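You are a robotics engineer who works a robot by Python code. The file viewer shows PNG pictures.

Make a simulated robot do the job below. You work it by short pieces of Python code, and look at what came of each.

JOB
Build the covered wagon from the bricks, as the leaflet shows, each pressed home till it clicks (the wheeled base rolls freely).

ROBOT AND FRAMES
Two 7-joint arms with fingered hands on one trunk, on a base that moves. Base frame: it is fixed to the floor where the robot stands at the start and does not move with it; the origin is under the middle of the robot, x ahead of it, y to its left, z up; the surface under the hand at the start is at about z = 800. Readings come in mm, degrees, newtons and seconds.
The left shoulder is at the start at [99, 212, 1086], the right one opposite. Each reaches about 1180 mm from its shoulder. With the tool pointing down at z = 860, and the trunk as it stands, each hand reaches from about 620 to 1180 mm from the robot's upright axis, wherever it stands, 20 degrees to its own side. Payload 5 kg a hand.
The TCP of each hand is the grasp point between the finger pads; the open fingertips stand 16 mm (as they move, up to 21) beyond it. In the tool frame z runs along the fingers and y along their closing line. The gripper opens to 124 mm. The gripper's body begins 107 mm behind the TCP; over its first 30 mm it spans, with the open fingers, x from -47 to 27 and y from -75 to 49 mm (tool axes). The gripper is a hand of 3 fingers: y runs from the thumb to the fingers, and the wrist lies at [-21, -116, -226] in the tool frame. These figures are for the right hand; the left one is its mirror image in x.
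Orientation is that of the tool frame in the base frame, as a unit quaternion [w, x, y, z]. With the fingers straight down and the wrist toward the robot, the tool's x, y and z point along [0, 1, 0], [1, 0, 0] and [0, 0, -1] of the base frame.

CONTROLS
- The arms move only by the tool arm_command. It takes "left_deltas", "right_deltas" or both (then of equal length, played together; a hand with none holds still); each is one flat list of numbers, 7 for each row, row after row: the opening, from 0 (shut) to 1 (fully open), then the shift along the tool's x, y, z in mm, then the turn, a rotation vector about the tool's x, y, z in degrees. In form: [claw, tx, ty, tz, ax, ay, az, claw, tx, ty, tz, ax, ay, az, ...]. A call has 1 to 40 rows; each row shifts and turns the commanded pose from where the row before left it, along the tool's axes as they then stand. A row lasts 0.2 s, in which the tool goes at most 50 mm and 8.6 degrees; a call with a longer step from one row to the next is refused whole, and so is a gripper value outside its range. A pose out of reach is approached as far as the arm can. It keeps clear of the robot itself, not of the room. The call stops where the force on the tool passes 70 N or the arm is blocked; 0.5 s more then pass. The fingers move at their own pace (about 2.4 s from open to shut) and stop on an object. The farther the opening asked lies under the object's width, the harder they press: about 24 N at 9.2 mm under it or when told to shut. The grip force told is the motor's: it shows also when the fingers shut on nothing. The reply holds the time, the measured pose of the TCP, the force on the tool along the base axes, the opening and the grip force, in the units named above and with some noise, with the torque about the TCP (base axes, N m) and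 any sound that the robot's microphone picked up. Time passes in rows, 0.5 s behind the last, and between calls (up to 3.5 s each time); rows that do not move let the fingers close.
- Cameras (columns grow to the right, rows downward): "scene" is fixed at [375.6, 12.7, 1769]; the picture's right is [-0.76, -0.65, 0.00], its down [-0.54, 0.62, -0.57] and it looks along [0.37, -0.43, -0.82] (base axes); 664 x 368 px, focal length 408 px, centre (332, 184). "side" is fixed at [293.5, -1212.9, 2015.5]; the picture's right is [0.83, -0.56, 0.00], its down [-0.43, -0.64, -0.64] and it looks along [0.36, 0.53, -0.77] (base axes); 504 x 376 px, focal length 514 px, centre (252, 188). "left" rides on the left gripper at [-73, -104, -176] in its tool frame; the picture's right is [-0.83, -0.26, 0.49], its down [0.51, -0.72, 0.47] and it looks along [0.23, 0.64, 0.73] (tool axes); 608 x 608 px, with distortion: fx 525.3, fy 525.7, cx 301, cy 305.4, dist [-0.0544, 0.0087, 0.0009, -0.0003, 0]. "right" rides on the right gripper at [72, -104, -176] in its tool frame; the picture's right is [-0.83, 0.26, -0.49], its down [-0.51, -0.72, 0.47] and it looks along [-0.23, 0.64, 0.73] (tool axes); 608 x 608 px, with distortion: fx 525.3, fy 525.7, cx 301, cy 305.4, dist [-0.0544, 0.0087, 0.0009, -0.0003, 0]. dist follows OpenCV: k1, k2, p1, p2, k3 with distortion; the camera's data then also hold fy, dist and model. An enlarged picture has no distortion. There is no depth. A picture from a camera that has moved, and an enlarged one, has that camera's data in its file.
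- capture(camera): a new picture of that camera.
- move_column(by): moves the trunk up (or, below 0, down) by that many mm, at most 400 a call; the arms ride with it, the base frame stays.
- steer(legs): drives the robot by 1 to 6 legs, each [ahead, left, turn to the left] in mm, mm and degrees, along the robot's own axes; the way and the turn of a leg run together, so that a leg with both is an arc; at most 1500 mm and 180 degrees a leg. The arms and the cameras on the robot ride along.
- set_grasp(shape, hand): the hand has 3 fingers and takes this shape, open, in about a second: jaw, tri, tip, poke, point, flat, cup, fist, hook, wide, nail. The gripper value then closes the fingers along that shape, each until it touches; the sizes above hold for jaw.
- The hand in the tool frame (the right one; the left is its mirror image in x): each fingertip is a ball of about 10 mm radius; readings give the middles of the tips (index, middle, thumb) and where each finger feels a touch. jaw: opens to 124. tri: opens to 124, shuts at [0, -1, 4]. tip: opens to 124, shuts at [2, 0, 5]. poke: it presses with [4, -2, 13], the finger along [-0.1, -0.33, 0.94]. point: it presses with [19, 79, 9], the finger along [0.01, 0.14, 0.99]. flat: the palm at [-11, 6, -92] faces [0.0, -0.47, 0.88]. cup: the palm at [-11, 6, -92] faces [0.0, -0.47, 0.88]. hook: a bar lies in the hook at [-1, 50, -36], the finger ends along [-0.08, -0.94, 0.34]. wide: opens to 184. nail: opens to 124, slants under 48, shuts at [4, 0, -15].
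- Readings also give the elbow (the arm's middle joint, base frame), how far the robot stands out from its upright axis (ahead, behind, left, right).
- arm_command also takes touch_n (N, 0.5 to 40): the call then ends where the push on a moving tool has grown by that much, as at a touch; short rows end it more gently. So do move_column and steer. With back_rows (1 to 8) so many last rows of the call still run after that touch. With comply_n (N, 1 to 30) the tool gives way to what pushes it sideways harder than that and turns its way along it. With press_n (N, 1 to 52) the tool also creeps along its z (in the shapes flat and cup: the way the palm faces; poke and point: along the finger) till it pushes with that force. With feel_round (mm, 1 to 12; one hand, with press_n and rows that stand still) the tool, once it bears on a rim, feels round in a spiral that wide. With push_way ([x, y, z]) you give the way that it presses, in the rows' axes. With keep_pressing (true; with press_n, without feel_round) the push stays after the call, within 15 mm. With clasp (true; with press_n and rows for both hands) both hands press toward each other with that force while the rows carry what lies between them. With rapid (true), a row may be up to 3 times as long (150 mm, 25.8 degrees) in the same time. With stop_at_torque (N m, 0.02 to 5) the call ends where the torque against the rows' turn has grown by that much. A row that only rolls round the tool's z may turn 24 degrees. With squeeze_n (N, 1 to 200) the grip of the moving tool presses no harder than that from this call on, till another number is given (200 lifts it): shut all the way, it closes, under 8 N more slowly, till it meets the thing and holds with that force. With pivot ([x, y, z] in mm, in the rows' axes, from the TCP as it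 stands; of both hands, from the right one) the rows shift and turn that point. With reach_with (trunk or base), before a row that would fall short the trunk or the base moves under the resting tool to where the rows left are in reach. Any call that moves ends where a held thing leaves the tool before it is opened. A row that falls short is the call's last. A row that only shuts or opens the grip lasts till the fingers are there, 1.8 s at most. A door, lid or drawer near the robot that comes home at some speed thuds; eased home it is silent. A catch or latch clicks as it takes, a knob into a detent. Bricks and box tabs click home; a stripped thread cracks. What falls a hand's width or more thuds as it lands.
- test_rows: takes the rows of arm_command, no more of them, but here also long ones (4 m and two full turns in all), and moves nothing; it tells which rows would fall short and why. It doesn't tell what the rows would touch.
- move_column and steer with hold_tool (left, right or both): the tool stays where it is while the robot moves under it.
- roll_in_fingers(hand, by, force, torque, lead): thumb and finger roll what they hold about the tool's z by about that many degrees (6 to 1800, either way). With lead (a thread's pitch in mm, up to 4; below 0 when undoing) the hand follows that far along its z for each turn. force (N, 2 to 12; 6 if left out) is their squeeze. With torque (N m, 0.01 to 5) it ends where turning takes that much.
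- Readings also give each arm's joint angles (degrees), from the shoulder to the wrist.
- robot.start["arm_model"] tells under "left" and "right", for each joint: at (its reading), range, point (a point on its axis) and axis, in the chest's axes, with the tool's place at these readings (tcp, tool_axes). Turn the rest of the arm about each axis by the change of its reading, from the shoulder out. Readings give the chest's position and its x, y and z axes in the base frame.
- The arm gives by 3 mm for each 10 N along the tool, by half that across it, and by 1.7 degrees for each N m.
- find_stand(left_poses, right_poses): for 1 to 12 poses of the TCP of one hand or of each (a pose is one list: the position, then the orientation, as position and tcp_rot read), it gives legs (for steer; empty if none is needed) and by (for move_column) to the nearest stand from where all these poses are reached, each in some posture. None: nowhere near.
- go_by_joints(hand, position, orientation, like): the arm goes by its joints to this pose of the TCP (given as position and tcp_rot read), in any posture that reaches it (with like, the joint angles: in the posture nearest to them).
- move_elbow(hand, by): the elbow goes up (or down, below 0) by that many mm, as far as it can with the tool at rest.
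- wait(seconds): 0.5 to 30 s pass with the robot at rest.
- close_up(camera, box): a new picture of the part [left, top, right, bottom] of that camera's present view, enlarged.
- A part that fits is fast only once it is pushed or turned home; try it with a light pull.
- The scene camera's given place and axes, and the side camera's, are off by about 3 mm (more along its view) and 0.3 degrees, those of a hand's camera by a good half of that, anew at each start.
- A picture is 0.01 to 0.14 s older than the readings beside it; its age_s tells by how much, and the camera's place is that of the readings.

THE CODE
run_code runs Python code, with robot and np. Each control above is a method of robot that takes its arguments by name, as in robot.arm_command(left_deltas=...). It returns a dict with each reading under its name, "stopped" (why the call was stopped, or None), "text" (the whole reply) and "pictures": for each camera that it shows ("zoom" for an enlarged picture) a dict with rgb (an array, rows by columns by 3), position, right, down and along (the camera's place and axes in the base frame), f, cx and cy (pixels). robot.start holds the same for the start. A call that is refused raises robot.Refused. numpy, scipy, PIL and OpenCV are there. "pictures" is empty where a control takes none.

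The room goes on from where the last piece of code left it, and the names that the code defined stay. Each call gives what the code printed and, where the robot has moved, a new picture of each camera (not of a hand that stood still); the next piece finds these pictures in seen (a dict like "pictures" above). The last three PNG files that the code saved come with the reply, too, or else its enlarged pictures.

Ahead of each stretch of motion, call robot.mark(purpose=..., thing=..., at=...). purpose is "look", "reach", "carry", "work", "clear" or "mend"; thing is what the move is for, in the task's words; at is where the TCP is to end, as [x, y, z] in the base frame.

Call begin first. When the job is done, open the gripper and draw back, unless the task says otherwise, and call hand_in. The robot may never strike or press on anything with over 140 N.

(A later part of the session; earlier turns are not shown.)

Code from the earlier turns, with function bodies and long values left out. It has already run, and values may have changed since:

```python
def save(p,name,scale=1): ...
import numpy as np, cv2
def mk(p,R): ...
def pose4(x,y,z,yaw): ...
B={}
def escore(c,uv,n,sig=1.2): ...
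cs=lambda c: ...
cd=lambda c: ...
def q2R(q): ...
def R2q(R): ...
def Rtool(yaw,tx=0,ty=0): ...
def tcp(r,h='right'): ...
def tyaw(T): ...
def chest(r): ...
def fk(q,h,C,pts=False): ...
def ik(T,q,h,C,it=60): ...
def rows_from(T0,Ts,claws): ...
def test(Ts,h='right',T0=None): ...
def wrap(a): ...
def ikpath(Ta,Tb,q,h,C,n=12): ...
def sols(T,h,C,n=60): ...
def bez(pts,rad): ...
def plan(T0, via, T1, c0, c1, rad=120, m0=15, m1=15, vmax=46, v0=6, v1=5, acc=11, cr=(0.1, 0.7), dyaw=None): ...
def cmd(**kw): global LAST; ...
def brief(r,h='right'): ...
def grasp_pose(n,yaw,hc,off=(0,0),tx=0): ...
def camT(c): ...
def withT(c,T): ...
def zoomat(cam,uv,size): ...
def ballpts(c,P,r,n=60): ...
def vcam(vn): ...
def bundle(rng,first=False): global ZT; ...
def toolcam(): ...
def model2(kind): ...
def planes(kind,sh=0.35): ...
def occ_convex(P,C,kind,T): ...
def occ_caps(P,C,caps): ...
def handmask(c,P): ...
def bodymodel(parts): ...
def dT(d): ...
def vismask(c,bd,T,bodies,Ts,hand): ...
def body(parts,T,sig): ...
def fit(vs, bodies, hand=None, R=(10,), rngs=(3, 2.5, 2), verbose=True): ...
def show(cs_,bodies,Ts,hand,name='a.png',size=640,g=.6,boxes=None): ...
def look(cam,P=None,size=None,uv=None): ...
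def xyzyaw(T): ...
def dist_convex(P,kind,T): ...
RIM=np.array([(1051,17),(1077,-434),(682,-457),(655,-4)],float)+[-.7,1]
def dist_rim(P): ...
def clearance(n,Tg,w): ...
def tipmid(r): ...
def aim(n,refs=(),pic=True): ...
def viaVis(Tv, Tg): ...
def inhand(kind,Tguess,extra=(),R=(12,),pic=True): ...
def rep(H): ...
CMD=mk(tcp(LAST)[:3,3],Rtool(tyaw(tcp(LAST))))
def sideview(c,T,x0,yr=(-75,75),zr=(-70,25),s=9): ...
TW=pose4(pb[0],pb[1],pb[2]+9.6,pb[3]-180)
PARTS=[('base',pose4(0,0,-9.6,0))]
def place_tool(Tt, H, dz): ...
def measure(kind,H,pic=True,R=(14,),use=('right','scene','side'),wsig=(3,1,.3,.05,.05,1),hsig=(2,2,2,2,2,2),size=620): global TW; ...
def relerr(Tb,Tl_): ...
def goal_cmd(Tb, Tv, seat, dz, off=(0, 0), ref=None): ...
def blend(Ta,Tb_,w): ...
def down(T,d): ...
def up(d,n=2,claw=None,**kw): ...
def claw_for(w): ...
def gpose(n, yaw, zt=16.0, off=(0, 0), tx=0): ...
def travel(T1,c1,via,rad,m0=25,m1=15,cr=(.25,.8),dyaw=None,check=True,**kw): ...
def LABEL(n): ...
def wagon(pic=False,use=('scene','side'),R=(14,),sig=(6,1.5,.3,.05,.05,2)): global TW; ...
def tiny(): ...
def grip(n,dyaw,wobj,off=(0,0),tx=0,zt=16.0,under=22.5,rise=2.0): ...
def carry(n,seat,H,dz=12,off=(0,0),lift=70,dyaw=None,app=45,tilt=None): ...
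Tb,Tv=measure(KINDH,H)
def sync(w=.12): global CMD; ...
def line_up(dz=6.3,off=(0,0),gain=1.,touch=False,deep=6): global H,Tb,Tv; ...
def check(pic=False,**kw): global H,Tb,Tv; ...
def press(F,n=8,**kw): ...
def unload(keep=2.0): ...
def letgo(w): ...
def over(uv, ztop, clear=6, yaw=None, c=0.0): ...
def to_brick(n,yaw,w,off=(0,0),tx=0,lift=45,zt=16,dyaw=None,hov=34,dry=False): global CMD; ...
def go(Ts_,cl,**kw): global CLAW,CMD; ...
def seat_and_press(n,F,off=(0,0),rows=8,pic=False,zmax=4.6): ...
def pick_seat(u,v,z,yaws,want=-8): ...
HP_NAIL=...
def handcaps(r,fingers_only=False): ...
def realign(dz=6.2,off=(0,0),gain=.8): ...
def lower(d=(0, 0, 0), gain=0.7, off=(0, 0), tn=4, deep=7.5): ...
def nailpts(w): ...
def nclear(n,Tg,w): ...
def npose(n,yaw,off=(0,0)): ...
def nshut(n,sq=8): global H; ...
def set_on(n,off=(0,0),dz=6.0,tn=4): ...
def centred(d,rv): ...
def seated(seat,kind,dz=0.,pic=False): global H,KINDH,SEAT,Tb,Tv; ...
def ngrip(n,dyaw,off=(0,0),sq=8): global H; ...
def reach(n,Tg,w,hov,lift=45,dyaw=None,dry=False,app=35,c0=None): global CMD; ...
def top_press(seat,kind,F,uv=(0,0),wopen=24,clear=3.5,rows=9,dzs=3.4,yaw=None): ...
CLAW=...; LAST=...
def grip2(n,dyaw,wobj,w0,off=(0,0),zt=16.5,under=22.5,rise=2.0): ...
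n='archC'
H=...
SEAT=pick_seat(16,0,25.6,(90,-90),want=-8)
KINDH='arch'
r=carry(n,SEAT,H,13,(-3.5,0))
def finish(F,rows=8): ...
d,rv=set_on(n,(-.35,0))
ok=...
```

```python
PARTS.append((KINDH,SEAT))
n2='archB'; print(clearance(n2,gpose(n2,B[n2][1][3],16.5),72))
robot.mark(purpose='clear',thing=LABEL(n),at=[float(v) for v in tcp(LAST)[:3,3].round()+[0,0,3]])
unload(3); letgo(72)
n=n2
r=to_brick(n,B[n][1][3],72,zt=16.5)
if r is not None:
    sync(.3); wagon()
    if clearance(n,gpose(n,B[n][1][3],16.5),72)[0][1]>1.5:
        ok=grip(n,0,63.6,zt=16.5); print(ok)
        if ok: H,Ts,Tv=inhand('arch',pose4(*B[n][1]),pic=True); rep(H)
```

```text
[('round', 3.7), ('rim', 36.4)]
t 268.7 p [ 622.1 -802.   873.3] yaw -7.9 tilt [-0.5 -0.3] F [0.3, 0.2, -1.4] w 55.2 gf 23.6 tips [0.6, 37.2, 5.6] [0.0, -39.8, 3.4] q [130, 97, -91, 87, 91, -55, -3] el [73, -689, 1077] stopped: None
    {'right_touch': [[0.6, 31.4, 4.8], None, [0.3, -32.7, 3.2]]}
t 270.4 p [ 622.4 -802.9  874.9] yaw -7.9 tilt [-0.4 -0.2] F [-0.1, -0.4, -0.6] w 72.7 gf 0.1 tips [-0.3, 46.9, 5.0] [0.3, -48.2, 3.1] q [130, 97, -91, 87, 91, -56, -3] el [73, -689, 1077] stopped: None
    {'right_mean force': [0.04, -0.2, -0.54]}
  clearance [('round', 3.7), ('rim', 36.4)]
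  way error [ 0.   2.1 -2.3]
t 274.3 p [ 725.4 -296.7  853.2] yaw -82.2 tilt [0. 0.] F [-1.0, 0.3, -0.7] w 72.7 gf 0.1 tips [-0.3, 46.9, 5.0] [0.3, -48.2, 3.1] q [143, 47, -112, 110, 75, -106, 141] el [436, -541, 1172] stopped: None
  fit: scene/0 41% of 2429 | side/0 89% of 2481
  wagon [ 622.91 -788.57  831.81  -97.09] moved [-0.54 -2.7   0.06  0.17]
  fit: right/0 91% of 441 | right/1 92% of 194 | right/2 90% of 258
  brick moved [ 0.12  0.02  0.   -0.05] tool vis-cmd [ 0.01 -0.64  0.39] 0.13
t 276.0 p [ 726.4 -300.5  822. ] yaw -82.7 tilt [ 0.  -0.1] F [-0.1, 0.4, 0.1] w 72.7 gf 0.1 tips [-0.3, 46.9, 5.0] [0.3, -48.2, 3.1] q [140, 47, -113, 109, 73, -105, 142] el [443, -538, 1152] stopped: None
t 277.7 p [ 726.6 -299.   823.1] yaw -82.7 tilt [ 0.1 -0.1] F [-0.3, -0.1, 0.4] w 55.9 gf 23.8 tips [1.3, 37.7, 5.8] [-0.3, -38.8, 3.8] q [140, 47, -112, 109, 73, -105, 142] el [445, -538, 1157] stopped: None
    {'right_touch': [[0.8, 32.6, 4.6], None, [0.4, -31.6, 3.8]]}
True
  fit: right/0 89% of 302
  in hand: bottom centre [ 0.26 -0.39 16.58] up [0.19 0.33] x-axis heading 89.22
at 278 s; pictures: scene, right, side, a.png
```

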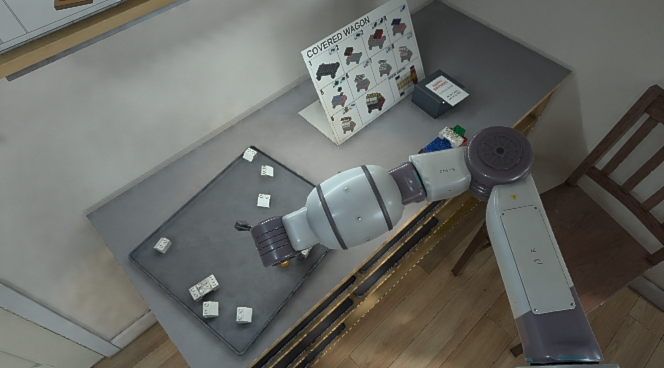

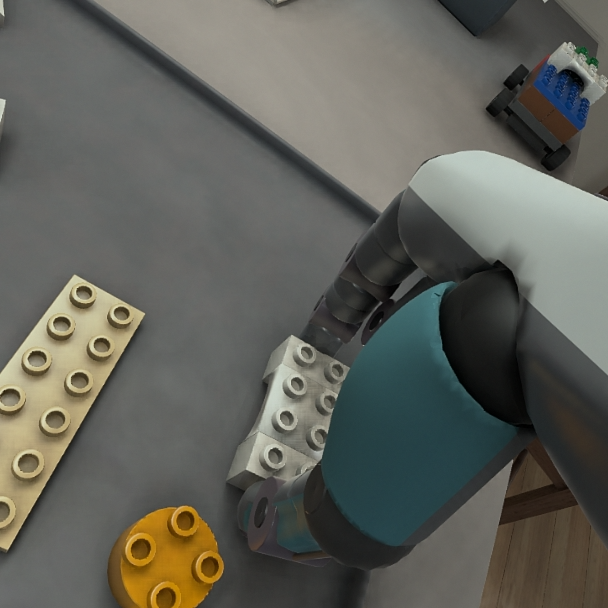

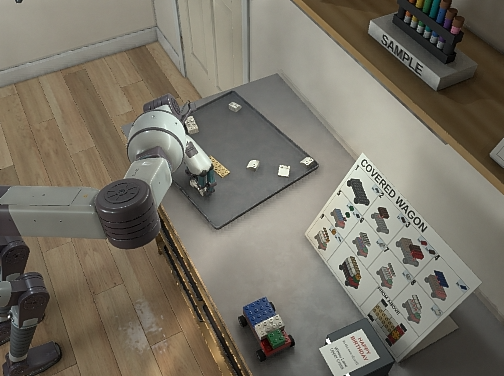

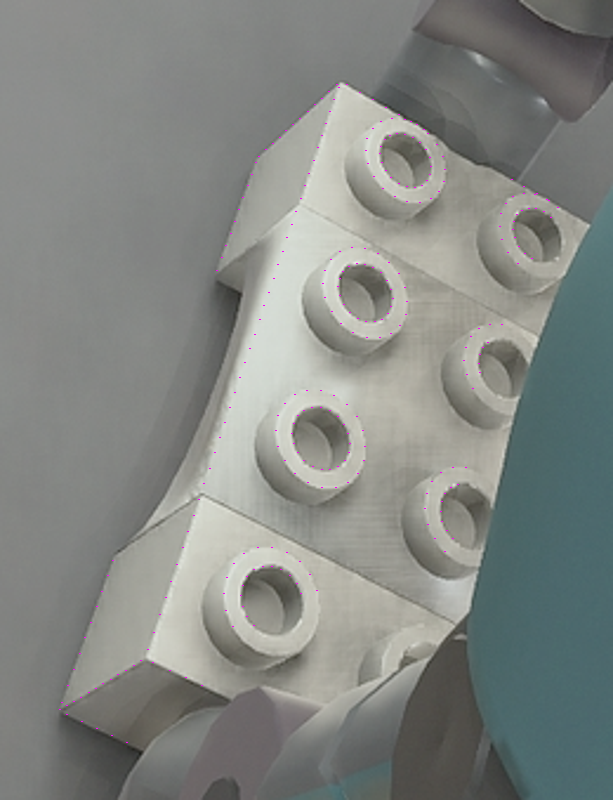

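```python
SEAT=pick_seat(-16,0,25.6,(90,-90),want=-8); KINDH='arch'
r=carry(n,SEAT,H,13,(-3.,0))
ok=False
if r is not None and not r['stopped']:
    d,rv=check()
    d,rv=set_on(n,(-.5,0))
    if centred(d,rv): ok=finish(26)
```

```text
way error [-2.2 -0.1 -1.8]
t 282.0 p [ 623.4 -770.1  885.2] yaw -7.9 tilt [-0.1  0.2] F [0.2, 0.2, 0.0] w 55.6 gf 23.8 tips [1.3, 37.7, 5.8] [1.1, -38.5, 3.8] q [144, 98, -101, 91, 87, -59, 1] el [70, -689, 1068] stopped: None
    {'right_touch': [[1.5, 32.6, 4.9], None, [1.2, -31.2, 4.3]]}
  fit: right/0 80% of 303 | right/1 81% of 922 | scene/0 82% of 416 | scene/1 75% of 1228 | side/0 71% of 254 | side/1 87% of 1544
  wagon [ 622.94 -788.48  831.83  -97.08] tool vis-read [-0.5  -0.3   0.77] vis-cmd [-2.71 -0.38 -1.01]
  brick from its seat (u,v,z) [-2.95 -2.42 11.76] turn about u,v,z [-0.18  0.32 -0.81]
  in hand: bottom centre [ 0.96 -0.2  16.8 ] up [-0.09  0.34] x-axis heading 90.17
t 282.8 p [ 625.8 -773.7  880.8] yaw -7.2 tilt [-0.2 -0.5] F [-0.4, 0.5, -0.2] w 55.6 gf 24.5 tips [1.3, 37.7, 5.8] [1.1, -38.5, 3.8] q [143, 98, -102, 91, 87, -58, 1] el [76, -692, 1067] stopped: None
    {'right_touch': [[1.0, 32.3, 4.4], None, [1.0, -32.0, 3.7]]}
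  fit: right/0 82% of 309 | right/1 81% of 949 | scene/0 82% of 421 | scene/1 74% of 1227 | side/0 68% of 214 | side/1 87% of 1527
  wagon [ 622.99 -788.65  831.87  -97.09] tool vis-read [-0.84  1.43  0.24] vis-cmd [-0.52  0.47  1.6 ]
  brick from its seat (u,v,z) [-1.33 -0.25  6.82] turn about u,v,z [-0.11 -0.33 -0.18]
  in hand: bottom centre [ 0.98 -0.22 16.75] up [-0.13  0.25] x-axis heading 90.06
t 284.6 p [ 625.3 -773.4  880.1] yaw -7.2 tilt [-0.3 -0.1] F [0.1, 0.5, 1.1] w 55.6 gf 24.5 tips [1.3, 37.7, 5.8] [1.1, -38.5, 3.8] q [143, 98, -102, 91, 88, -57, 0] el [72, -689, 1068] stopped: stopped in row 6 (right hand): the force on the tool changed by as much as was asked; the commanded pose now lies on the row's line, as far along as the tool got
    {'right_touch': [[0.7, 31.8, 5.1], None, [1.5, -31.8, 3.8]], 'stopped in row 6 (right hand)': "the force on the tool changed by as much as was asked; the commanded pose now lies on the row's line, as far along as the tool got"}
  fit: right/0 80% of 309 | right/1 82% of 950 | scene/0 83% of 424 | scene/1 73% of 1213 | side/0 69% of 224 | side/1 87% of 1525
  wagon [ 622.99 -788.29  831.91  -97.07] tool vis-read [ 0.45  0.89 -1.61] vis-cmd [-0.1   2.31  6.7 ]
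  brick from its seat (u,v,z) [-0.96  0.71  4.24] turn about u,v,z [ 0.05  0.22 -0.11]
  in hand: bottom centre [ 1.01 -0.23 16.74] up [-0.33  0.38] x-axis heading 89.99
at 285 s; pictures: scene, right, side, none.png
```

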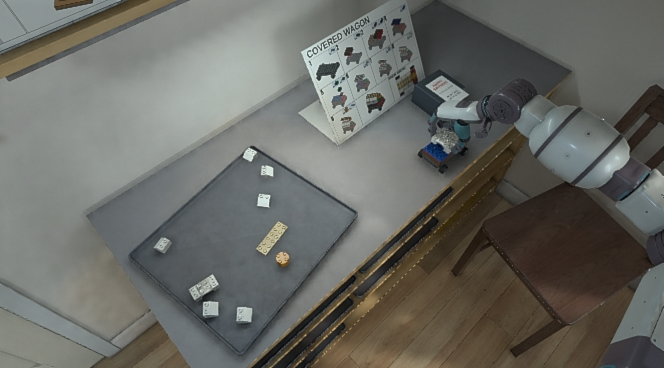

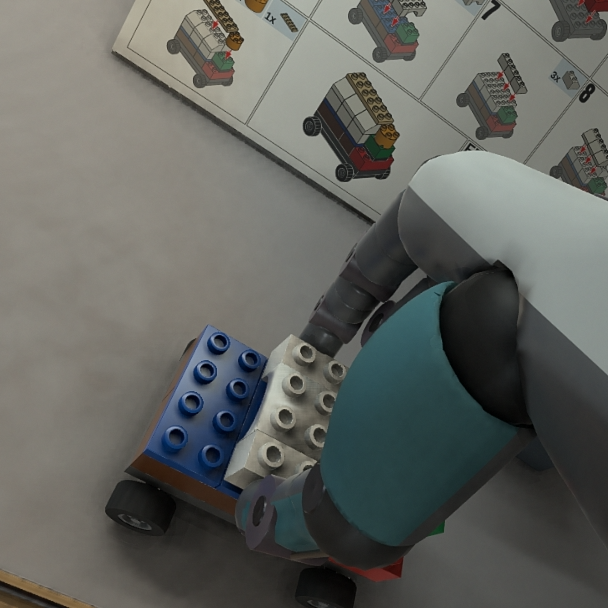

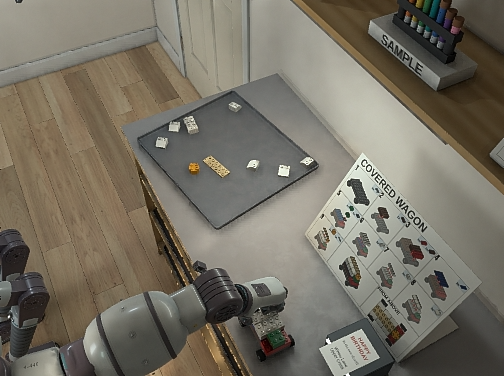

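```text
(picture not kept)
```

```python
def retry(off=(0,0),dz=5.8):
    realign(dz,off); d,rv=check()
    if d[2]<4.0: return d,rv
    lower(gain=.85 if np.abs(d[:2]).max()>.35 else 0.,off=off); return check()
d,rv=retry()
ok=False
if centred(d,rv): ok=finish(26)
```

```text
t 285.8 p [ 625.  -774.7  880.7] yaw -7.2 tilt [-0.4 -0.2] F [-0.3, -0.5, 0.1] w 55.6 gf 24.0 tips [1.3, 37.7, 5.8] [1.1, -38.5, 3.8] q [143, 98, -101, 91, 88, -58, 0] el [76, -692, 1071] stopped: None
    {'right_touch': [[1.2, 32.5, 5.5], None, [1.2, -32.0, 3.8]]}
  fit: right/0 80% of 306 | right/1 83% of 946 | scene/0 83% of 423 | scene/1 72% of 1222 | side/0 70% of 222 | side/1 86% of 1523
  wagon [ 622.71 -789.66  831.92  -97.1 ] tool vis-read [-0.27  0.71 -0.18] vis-cmd [ 0.23  0.21 -1.89]
  brick from its seat (u,v,z) [-0.66  0.08  6.14] turn about u,v,z [ 0.25  0.17 -0.13]
  in hand: bottom centre [ 0.91 -0.16 16.87] up [-0.25  0.3 ] x-axis heading 90.01
t 287.6 p [ 624.  -774.3  877.3] yaw -6.8 tilt [-0.3 -0.6] F [-0.1, 0.3, 0.9] w 55.5 gf 23.9 tips [-0.1, 37.8, 4.8] [-0.2, -38.7, 3.7] q [142, 98, -101, 90, 88, -57, 0] el [71, -690, 1069] stopped: stopped in row 6 (right hand): the force on the tool changed by as much as was asked; the commanded pose now lies on the row's line, as far along as the tool got
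    {'right_touch': [[0.1, 31.6, 5.3], None, [0.6, -32.5, 4.3]], 'stopped in row 6 (right hand)': "the force on the tool changed by as much as was asked; the commanded pose now lies on the row's line, as far along as the tool got"}
  fit: right/0 81% of 309 | right/1 82% of 941 | scene/0 84% of 429 | scene/1 74% of 1173 | side/0 77% of 218 | side/1 86% of 1530
  wagon [ 622.74 -789.2   831.87  -96.87] tool vis-read [ 0.72  0.34 -0.11] vis-cmd [-0.21  1.26  5.48]
  brick from its seat (u,v,z) [-0.03 -0.02  3.01] turn about u,v,z [-0.07 -0.24  0.09]
  in hand: bottom centre [ 0.81 -0.22 16.71] up [-0.19  0.23] x-axis heading 90.04
t 289.3 p [ 626.4 -772.5  873. ] yaw -7.0 tilt [-0.3 -0.1] F [-0.6, 1.4, 25.9] w 56.4 gf 23.9 tips [-0.1, 37.8, 4.8] [0.2, -39.4, 3.4] q [141, 97, -101, 90, 88, -56, 0] el [75, -689, 1068] stopped: None
    {'right_mean force': [-0.99, -0.01, 18.22], 'right_touch': [[-0.4, 32.1, 5.1], None, [-0.1, -32.5, 2.8]], 'heard': 'click'}
CLICK
  fit: right/0 78% of 290 | right/1 78% of 938 | scene/0 81% of 421 | scene/1 72% of 1148 | side/0 69% of 221 | side/1 86% of 1529
  wagon [ 623.   -787.93  831.81  -96.88] tool vis-read [-1.05  0.   -0.81] vis-cmd [ 1.35  1.8  -5.11]
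  brick from its seat (u,v,z) [-0.03 -0.02 -0.19] turn about u,v,z [-0.16  0.1   0.01]
  in hand: bottom centre [ 0.5  -0.58 14.97] up [-0.31  0.43] x-axis heading 89.95
at 289 s; pictures: scene, right, side, none.png, a.png
```

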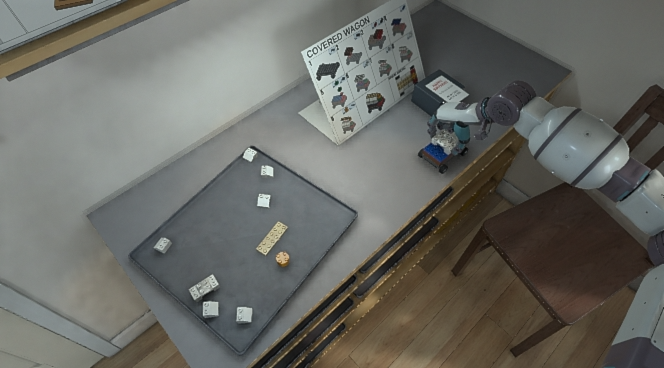

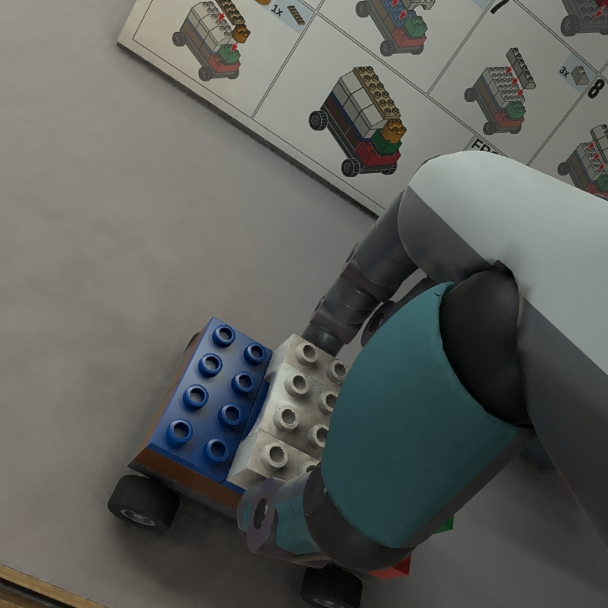

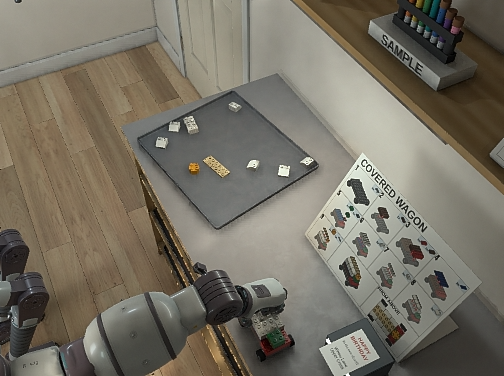

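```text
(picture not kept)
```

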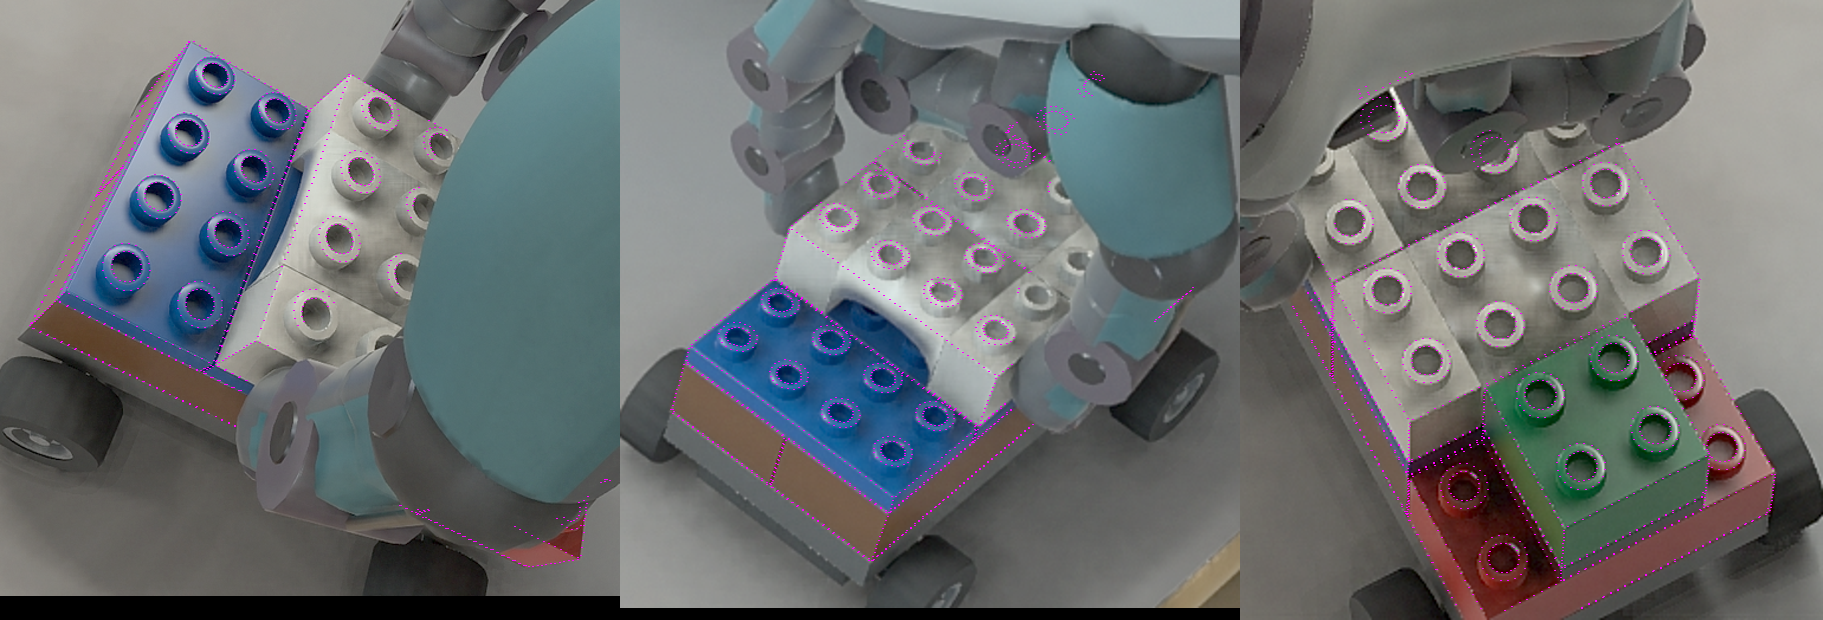

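```python
PARTS.append((KINDH,SEAT))
n2='archA'
for dy,s in((0,-1),(180,1)):
  for w in(72,68.5):
    for off in((0,0),(0,2*s),(.8,2*s),(-.8,2*s)):
        print(dy,w,off,clearance(n2,gpose(n2,B[n2][1][3]+dy,17,off),w))
C0=CMD.copy()
for yw in(-102.6,77.4):
    to_brick(n2,yw,69,zt=17,dry=True); CMD=C0.copy()
print(RIM)
c=look('scene',np.array([835,-40,812.]),size=70); save(c,'z1.png',1.5)
c=look('side',np.array([835,-40,812.]),size=60); save(c,'z2.png',1.5)
```

```text
0 72 (0, 0) [('rim', -1.2), ('slD', 32.0)]
0 72 (0, -2) [('rim', -1.7), ('slD', 30.6)]
0 72 (0.8, -2) [('rim', -1.0), ('slD', 30.1)]
0 72 (-0.8, -2) [('rim', -2.5), ('slD', 31.2)]
0 68.5 (0, 0) [('rim', 0.4), ('slD', 30.8)]
0 68.5 (0, -2) [('rim', -0.1), ('slD', 29.4)]
0 68.5 (0.8, -2) [('rim', 0.6), ('slD', 28.9)]
0 68.5 (-0.8, -2) [('rim', -0.9), ('slD', 30.0)]
180 72 (0, 0) [('rim', -0.4), ('slD', 32.5)]
180 72 (0, 2) [('rim', -0.2), ('slD', 34.1)]
180 72 (0.8, 2) [('rim', 0.0), ('slD', 33.6)]
180 72 (-0.8, 2) [('rim', -0.6), ('slD', 34.6)]
180 68.5 (0, 0) [('rim', 0.1), ('slD', 31.4)]
180 68.5 (0, 2) [('rim', 0.3), ('slD', 33.0)]
180 68.5 (0.8, 2) [('rim', 0.6), ('slD', 32.5)]
180 68.5 (-0.8, 2) [('rim', 0.1), ('slD', 33.5)]
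  clearance [('rim', 0.2), ('slD', 31.0)]
NOT MOVED every row is in reach
right fingertips at the last pose, as now bent (base frame): [[824.0, -91.0, 818.0], [820.0, -49.0, 894.0], [841.0, -15.0, 820.0]]
  clearance [('rim', 0.1), ('slD', 31.5)]
NOT MOVED every row is in reach
right fingertips at the last pose, as now bent (base frame): [[841.0, -16.0, 818.0], [845.0, -57.0, 894.0], [824.0, -91.0, 820.0]]
[[1050.3   18. ]
 [1076.3 -433. ]
 [ 681.3 -456. ]
 [ 654.3   -3. ]]
at 289 s; pictures: scene, side, z1.png, z2.png
```

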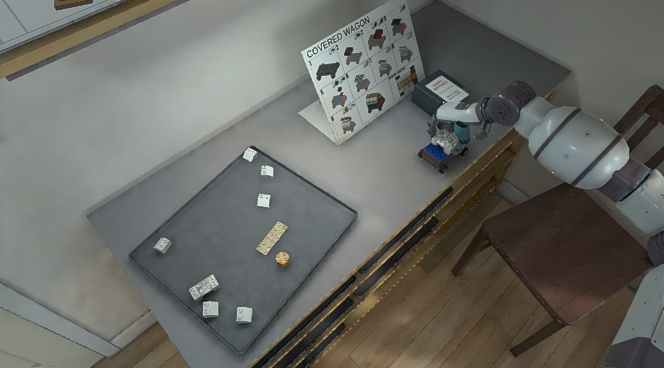

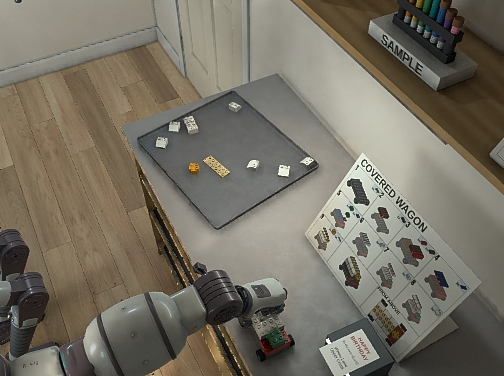

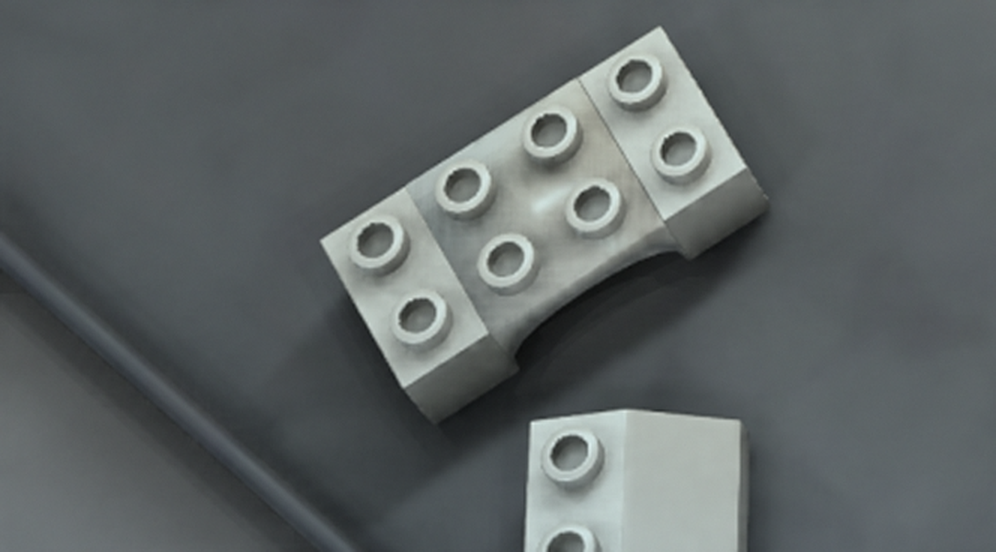

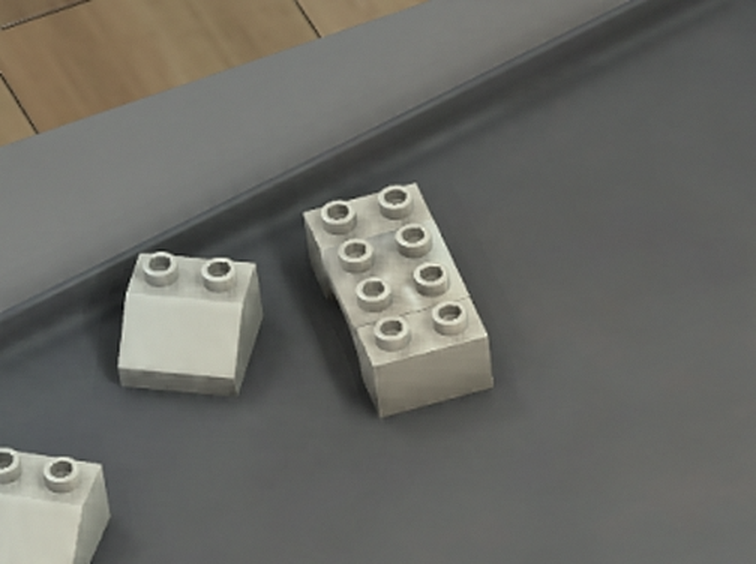

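```python
robot.mark(purpose='clear',thing=LABEL(n),at=[float(v) for v in tcp(LAST)[:3,3].round()+[0,0,3]])
unload(3); letgo(72)
n='archA'
r=to_brick(n,B[n][1][3]+180,68.5,off=(.6,2),zt=17)
if r is not None and not r['stopped']:
    sync(.3); wagon()
    t=r['right_fingertips']; print(t)
    if 42.6<t[0][1]<44.3 and t[2][1]<-44:
        ok=grip(n,180,63.6,off=(.6,2),zt=17); print(ok)
        if ok: H,Ts,Tv=inhand('arch',pose4(*B[n][1]),pic=True); rep(H)
```

```text
t 290.2 p [ 624.9 -774.9  874.5] yaw -7.0 tilt [ 0.1 -0.1] F [0.9, -0.3, 0.7] w 55.6 gf 23.9 tips [-0.1, 37.8, 4.8] [-0.1, -40.2, 3.4] q [141, 97, -100, 90, 88, -57, 0] el [75, -693, 1067] stopped: None
    {'right_touch': [[0.1, 31.3, 5.1], None, [-0.5, -33.0, 2.7]]}
t 291.7 p [ 624.7 -774.6  874.3] yaw -6.9 tilt [ 0.1 -0.1] F [0.7, 0.3, 0.4] w 72.9 gf 0.1 tips [-0.1, 46.4, 5.1] [0.1, -48.2, 3.4] q [141, 97, -100, 90, 88, -57, 0] el [76, -690, 1069] stopped: None
    {'right_mean force': [0.16, 0.06, 0.32]}
  clearance [('rim', 0.6), ('slD', 32.6)]
  way error [-0.2 -0.3 -2.4]
t 296.6 p [836.5 -52.  853.6] yaw 77.4 tilt [0.4 0.1] F [-0.6, 0.3, 0.3] w 69.9 gf 0.0 tips [-0.2, 45.0, 4.4] [0.4, -45.9, 3.5] q [130, 36, -95, 84, 114, -56, -37] el [507, -468, 1102] stopped: None
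  fit: scene/0 63% of 2493 | side/0 89% of 2539
  wagon [ 622.52 -789.41  831.86  -96.69] moved [-0.48 -1.48  0.05  0.19]
[[-0.2, 45.0, 4.4], [-13.0, -4.4, -56.6], [0.4, -45.9, 3.5]]
at 297 s; pictures: scene, right, side, 939_zoom.png, 941_zoom.png
```

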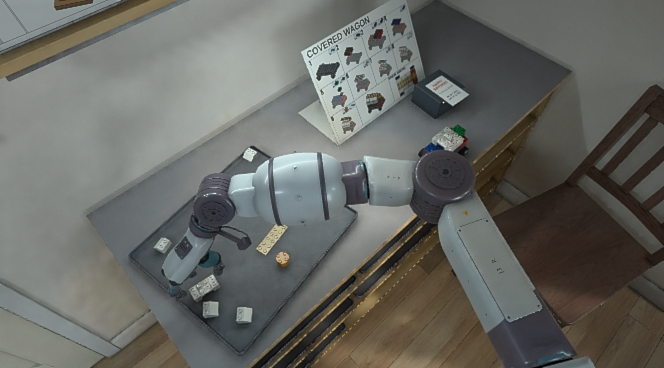

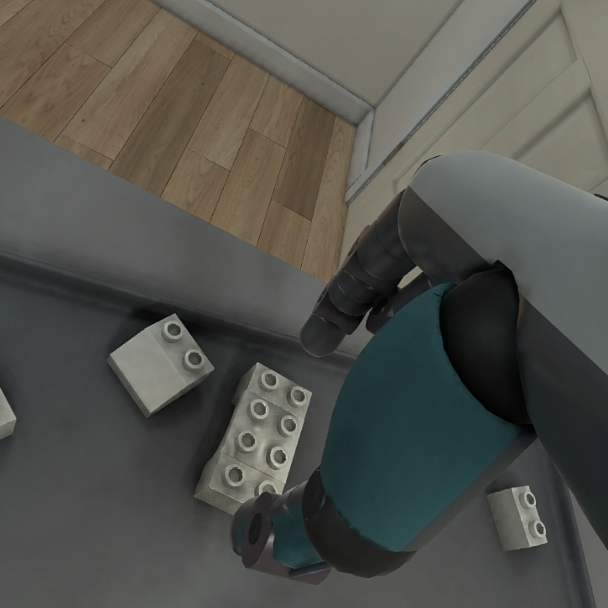

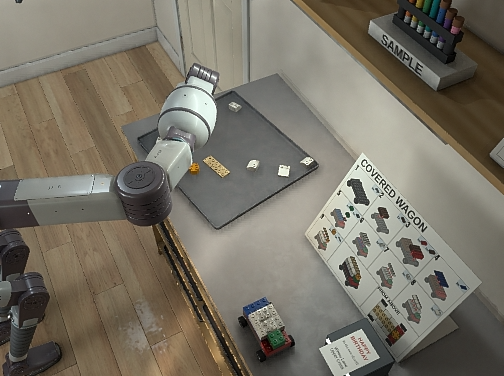

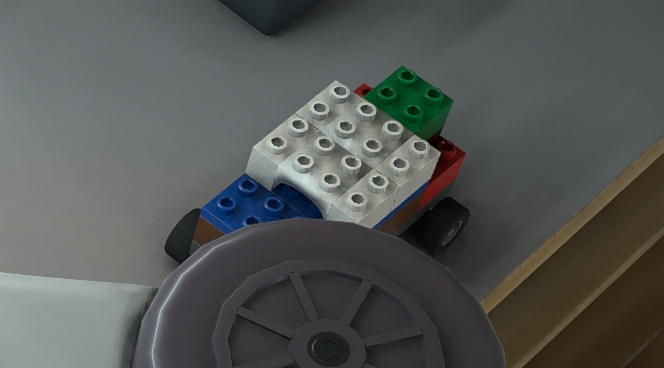

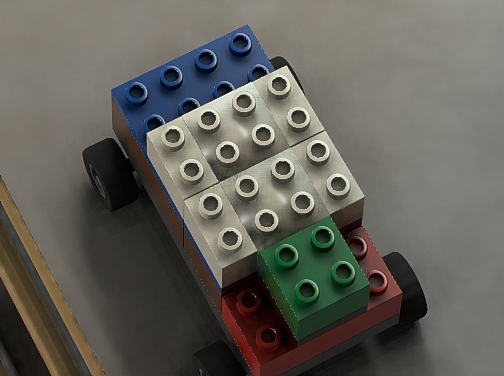

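```python
ok=grip(n,180,63.6,off=(2.0,2),zt=17); print(ok)
if ok: H,Ts,Tv=inhand('arch',pose4(*B[n][1]),pic=True); rep(H)
```

```text
fit: right/0 90% of 437 | right/1 88% of 244
  brick moved [-0.16 -0.05  0.   -0.01] tool vis-cmd [ 0.13  1.14 -0.47] 0.03
t 298.5 p [836.5 -53.6 823.3] yaw 77.1 tilt [ 0.1 -0.2] F [0.1, -0.4, -0.2] w 69.9 gf 0.1 tips [-0.2, 45.0, 4.4] [0.4, -45.9, 3.5] q [128, 37, -96, 84, 114, -54, -38] el [506, -470, 1088] stopped: None
t 300.5 p [836.8 -53.8 824.6] yaw 77.1 tilt [-0.  -0.2] F [0.2, 0.6, 0.3] w 55.9 gf 24.3 tips [0.3, 38.2, 5.8] [-0.3, -39.3, 4.0] q [128, 37, -96, 84, 114, -54, -38] el [506, -470, 1088] stopped: None
    {'right_touch': [[-0.2, 32.1, 4.5], None, [-0.3, -31.7, 4.6]]}
True
  fit: right/0 86% of 346
  in hand: bottom centre [ 2.56 -0.66 17.23] up [0.29 0.28] x-axis heading -89.87
at 300 s; pictures: scene, right, side, a.png
```

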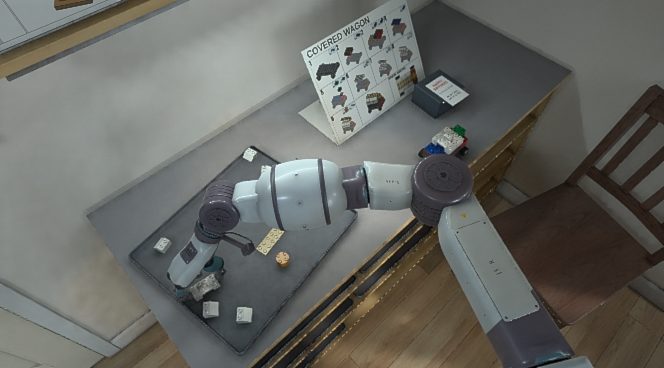

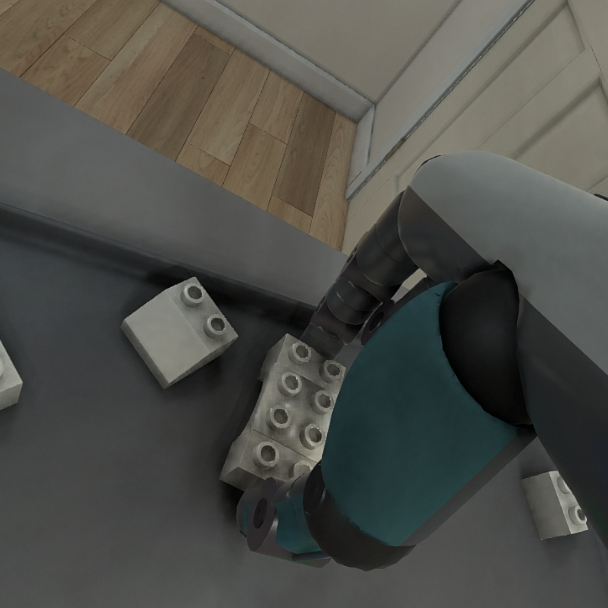

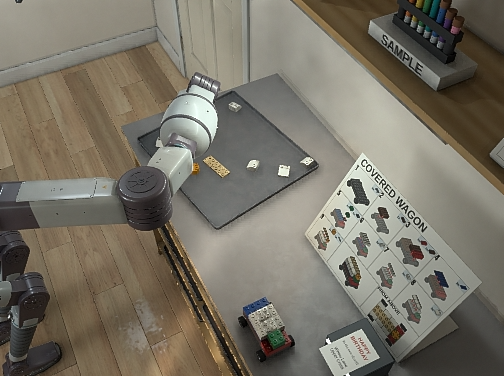

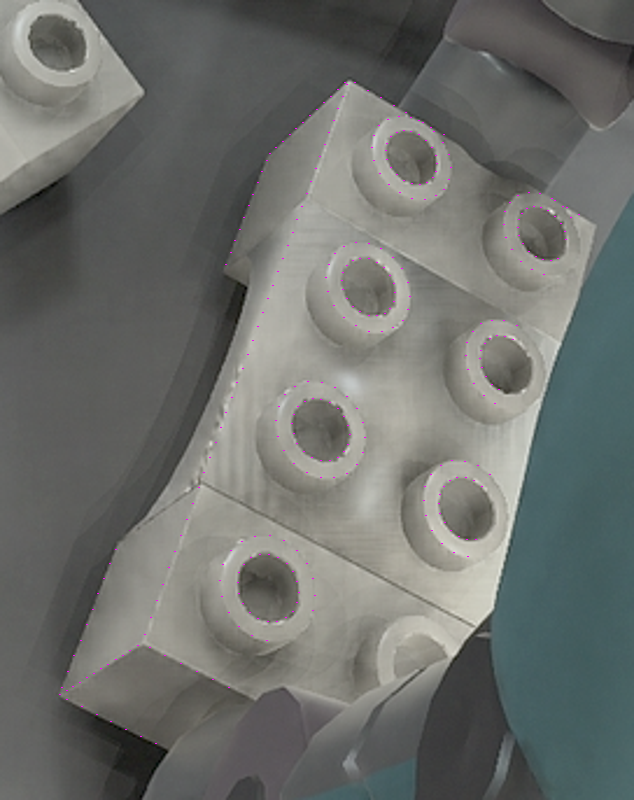

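```python
def set_on2(n,off=(0,0),dz=6.0,tn=4,tol=.6):
    robot.mark(purpose='work',thing=LABEL(n),at=[float(v) for v in (TW@SEAT@np.linalg.inv(H))[:3,3].round()])
    line_up(dz+.8,off,.9); d,rv=check()
    if d[2]<4.5: return d,rv
    if np.abs(d[:2]).max()>tol+.25 or abs(rv[2])>.8:
        sync(0); Tn=goal_cmd(Tb,Tv,SEAT,5.6,np.array(off)*.3); Tn=mk(Tn[:3,3],blend(CMD,Tn,.8)[:3,:3])
        r=go([Tn,Tn],[CLAW]*2); brief(r); d,rv=check()
        if d[2]<4.5: return d,rv
    lower(gain=.85 if np.abs(d[:2]).max()>.3 else 0,off=(0,0),tn=tn); return check()
SEAT=pick_seat(-48,0,25.6,(90,-90),want=-8); KINDH='arch'
r=carry(n,SEAT,H,13,(-3.,0))
ok=False
if r is not None and not r['stopped']:
    d,rv=check()
    d,rv=set_on2(n,(-.3,0))
    if centred(d,rv): ok=finish(25)
```

```text
way error [-0.6 -1.1 -1.8]
t 305.5 p [ 628.2 -742.5  885.9] yaw -6.5 tilt [0. 0.] F [-0.1, -0.2, -0.2] w 55.8 gf 24.4 tips [0.3, 38.2, 5.8] [-1.1, -39.2, 3.5] q [139, 98, -97, 94, 86, -58, 4] el [74, -692, 1073] stopped: None
    {'right_touch': [[0.4, 31.9, 5.3], None, [-0.6, -32.2, 3.7]]}
  fit: right/0 82% of 347 | right/1 70% of 576 | scene/0 85% of 439 | scene/1 73% of 754 | side/0 69% of 214 | side/1 89% of 1910
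  wagon [ 622.51 -789.5   831.93  -96.68] tool vis-read [0.05 0.4  0.12] vis-cmd [-0.57 -0.73 -1.66]
  brick from its seat (u,v,z) [-1.89 -0.15 11.06] turn about u,v,z [-0.13 -0.3   0.89]
  in hand: bottom centre [ 2.11 -0.38 17.44] up [0.41 0.23] x-axis heading -90.71
t 306.4 p [ 628.8 -742.2  882. ] yaw -7.1 tilt [-0.2 -0.1] F [0.4, 0.3, 0.5] w 55.8 gf 24.2 tips [0.3, 38.2, 5.8] [-1.1, -39.2, 3.5] q [139, 98, -98, 95, 86, -58, 5] el [69, -692, 1069] stopped: None
    {'right_touch': [[-0.2, 31.6, 4.6], None, [-0.6, -32.1, 2.7]]}
  fit: right/0 83% of 337 | right/1 72% of 534 | scene/0 86% of 427 | scene/1 74% of 679 | side/0 69% of 224 | side/1 87% of 1919
  wagon [ 622.51 -789.46  831.88  -96.69] tool vis-read [-0.81 -0.93 -0.24] vis-cmd [-0.09  1.05  0.13]
  brick from its seat (u,v,z) [-0.82 -0.38  7.01] turn about u,v,z [-0.17 -0.39  0.32]
  in hand: bottom centre [ 2.16 -0.51 17.27] up [0.43 0.33] x-axis heading -90.66
t 308.3 p [ 628.5 -743.   878.3] yaw -7.5 tilt [-0.   0.7] F [-0.3, -0.3, 1.3] w 56.3 gf 24.1 tips [0.3, 38.2, 5.8] [-1.1, -39.2, 3.5] q [138, 98, -98, 94, 86, -57, 5] el [69, -692, 1069] stopped: stopped in row 7 (right hand): the force on the tool changed by as much as was asked; the commanded pose now lies on the row's line, as far along as the tool got
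    {'right_touch': [[0.5, 31.2, 5.4], None, [-0.8, -32.2, 3.0]], 'stopped in row 7 (right hand)': "the force on the tool changed by as much as was asked; the commanded pose now lies on the row's line, as far along as the tool got"}
  fit: right/0 80% of 345 | right/1 73% of 500 | scene/0 87% of 432 | scene/1 68% of 655 | side/0 72% of 208 | side/1 88% of 1939
  wagon [ 622.62 -788.39  831.93  -96.7 ] tool vis-read [-0.28 -0.03 -0.37] vis-cmd [-0.75 -0.01  6.44]
  brick from its seat (u,v,z) [-0.02  0.08  2.88] turn about u,v,z [0.04 0.56 0.01]
  in hand: bottom centre [ 2.13 -0.31 17.55] up [0.05 0.16] x-axis heading -90.86
t 310.2 p [ 629.9 -741.   873.1] yaw -7.5 tilt [-0.6  0.5] F [-0.8, 0.1, 23.9] w 56.4 gf 23.8 tips [0.3, 38.2, 5.8] [-1.1, -39.2, 3.5] q [137, 98, -98, 94, 86, -56, 5] el [72, -691, 1070] stopped: None
    {'right_mean force': [-0.93, -0.24, 17.5], 'right_touch': [[0.6, 31.8, 5.5], None, [-0.6, -32.0, 2.5]], 'heard': 'click'}
CLICK
  fit: right/0 80% of 333 | right/1 70% of 471 | scene/0 86% of 432 | scene/1 69% of 610 | side/0 69% of 199 | side/1 87% of 1952
  wagon [ 622.88 -787.01  831.94  -96.69] tool vis-read [-1.47 -0.57  0.17] vis-cmd [-0.07  1.43 -5.03]
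  brick from its seat (u,v,z) [-0.03  0.01 -0.11] turn about u,v,z [-0.13 -0.06 -0.02]
  in hand: bottom centre [ 2.06 -0.4  15.87] up [0.74 0.65] x-axis heading -90.69
at 310 s; pictures: scene, right, side, none.png, a.png
```

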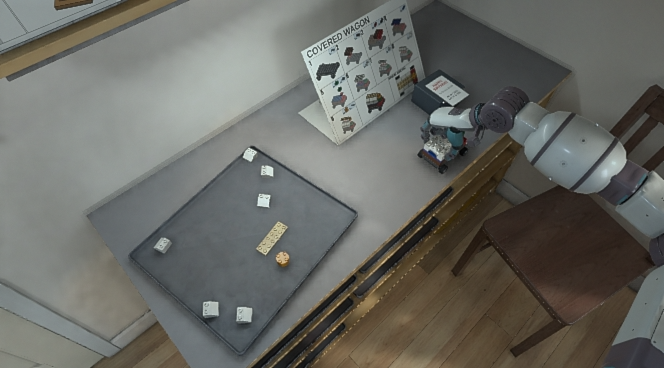

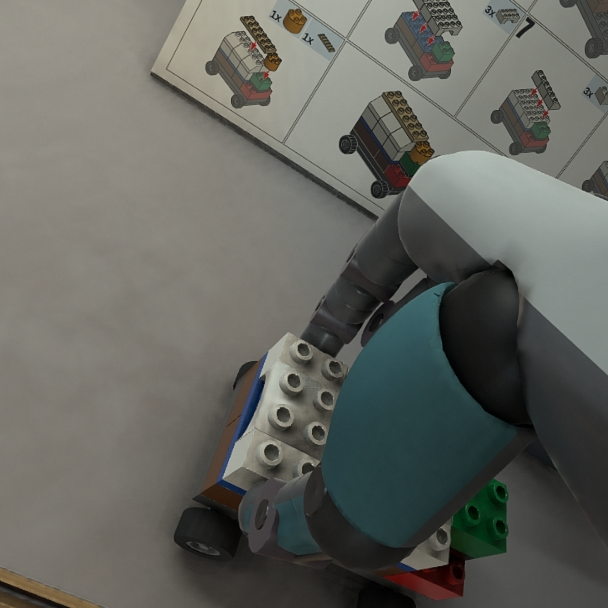

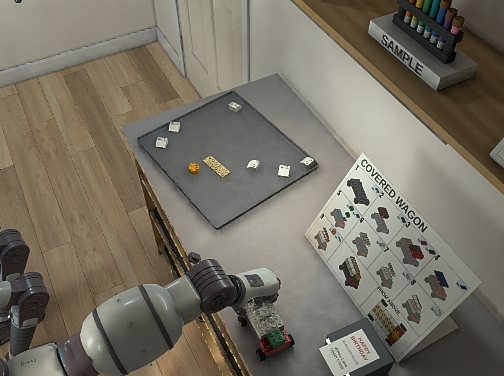

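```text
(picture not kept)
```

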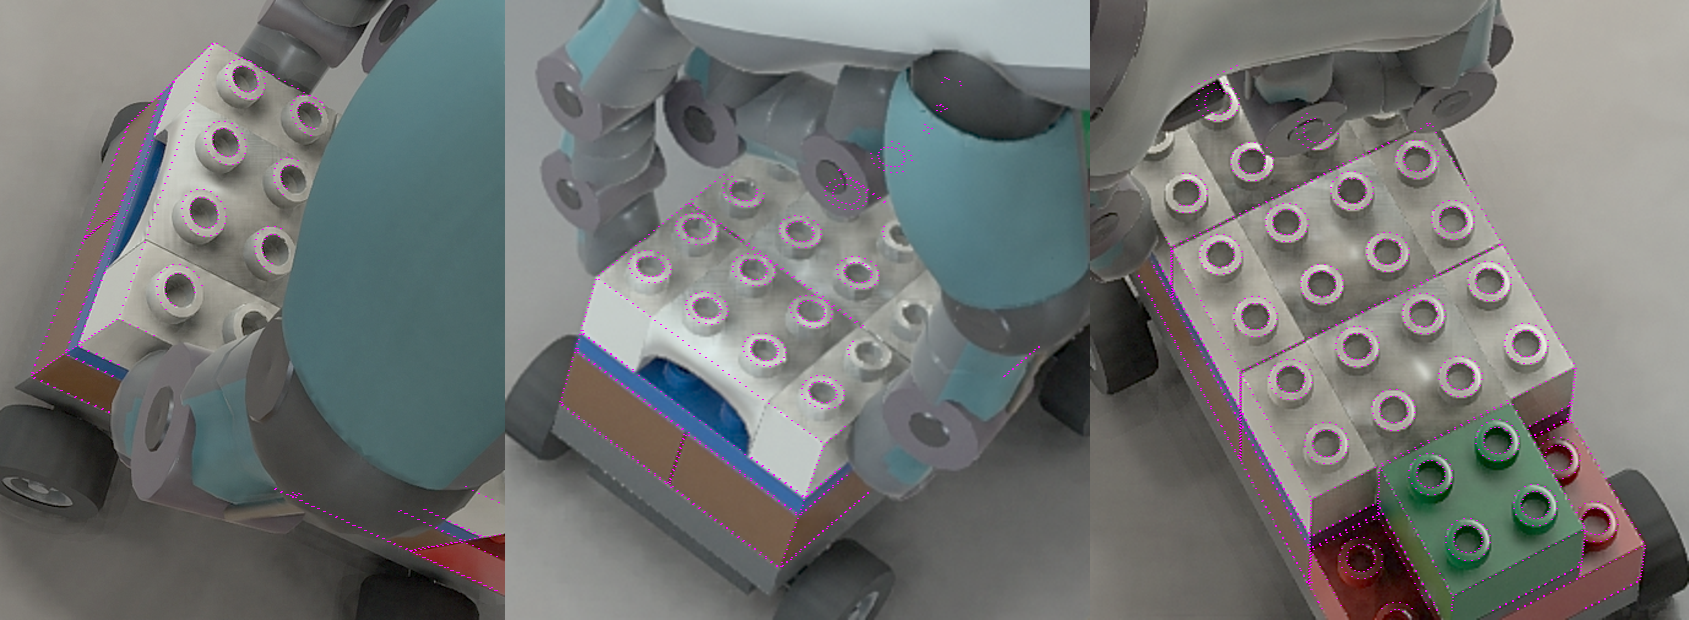

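```python
PARTS.append((KINDH,SEAT))
C0=CMD.copy()
for m,dy in(('slC',180),('slA',180),('slF',180),('slB',0),('slD',0),('slE',0)):
    Tg=npose(m,B[m][1][3]+dy,(0,8)); print(m,round(tyaw(Tg)),nclear(m,Tg,23)); reach(m,Tg,22,16,app=45,dry=True); CMD=C0.copy()
robot.mark(purpose='clear',thing=LABEL(n),at=[float(v) for v in tcp(LAST)[:3,3].round()+[0,0,3]])
unload(3)
LAST=robot.set_grasp(shape='nail',hand='right'); CLAW=1.; HP=HP_NAIL; brief(LAST)
n='slC'; Tg=npose(n,B[n][1][3]+180,(0,8))
r=reach(n,Tg,22,16,app=45,lift=50)
if r is not None:
    sync(.3); wagon(pic=True); Tv=aim(n,pic=True)
```

```text
slC 33 [('slB', 49.9), ('tan', 55.1)]
NOT MOVED every row is in reach
right fingertips at the last pose, as now bent (base frame): [[942.0, -308.0, 818.0], [911.0, -344.0, 892.0], [878.0, -351.0, 816.0]]
slA 9 [('rim', 9.9), ('slB', 17.3)]
NOT MOVED every row is in reach
right fingertips at the last pose, as now bent (base frame): [[1091.0, -409.0, 818.0], [1049.0, -429.0, 892.0], [1015.0, -423.0, 816.0]]
slF -74 [('rim', 24.0), ('slD', 167.5)]
NOT MOVED every row is in reach
right fingertips at the last pose, as now bent (base frame): [[1006.0, -97.0, 818.0], [981.0, -58.0, 892.0], [984.0, -23.0, 816.0]]
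slB -46 [('rim', 22.7), ('slA', 23.9)]
NOT MOVED every row is in reach
right fingertips at the last pose, as now bent (base frame): [[998.0, -420.0, 818.0], [958.0, -397.0, 892.0], [944.0, -366.0, 816.0]]
slD -42 [('rim', 10.1), ('slE', 53.3)]
NOT MOVED every row is in reach
right fingertips at the last pose, as now bent (base frame): [[813.0, -53.0, 818.0], [771.0, -33.0, 892.0], [755.0, -3.0, 816.0]]
slE -46 [('rim', 25.2), ('slD', 44.2)]
NOT MOVED every row is in reach
right fingertips at the last pose, as now bent (base frame): [[741.0, -98.0, 818.0], [701.0, -74.0, 892.0], [687.0, -43.0, 816.0]]
t 311.1 p [ 628.  -744.3  875.4] yaw -7.5 tilt [-0.1  0.7] F [1.1, -0.1, 2.1] w 56.5 gf 23.8 tips [0.3, 38.2, 5.8] [-1.2, -40.5, 3.7] q [137, 98, -97, 94, 87, -57, 5] el [71, -691, 1070] stopped: None
    {'right_touch': [[-0.3, 30.8, 4.9], None, [-0.4, -32.5, 2.8]]}
t 312.0 p [ 628.7 -743.8  872.7] yaw -7.5 tilt [-0.1  0.7] F [0.3, 0.3, -0.3] w 115.0 gf 0.1 tips [-0.4, 68.1, 4.5] [0.0, -68.7, 3.1] q [137, 98, -97, 94, 87, -56, 5] el [71, -691, 1070] stopped: None
  way error [-1.  -0.2  1. ]
t 315.7 p [ 911.  -327.3  836.3] yaw 32.6 tilt [-2.9  0.3] F [-0.2, 0.6, 0.6] w 21.7 gf 0.1 tips [4.4, 20.7, -14.9] [2.6, -21.7, -17.0] q [128, 54, -95, 81, 97, -46, -8] el [408, -582, 1084] stopped: None
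  fit: scene/0 33% of 2557 | side/0 90% of 2694
  wagon [ 622.55 -789.19  831.95  -96.72] moved [-0.33 -2.18  0.01 -0.03]
  fit: right/0 91% of 178 | right/1 81% of 16
  brick moved [0.19 0.06 0.   0.09] tool vis-cmd [ 1.5   1.32 -0.22] 0.07
at 316 s; pictures: scene, right, side, w.png, a.png
```

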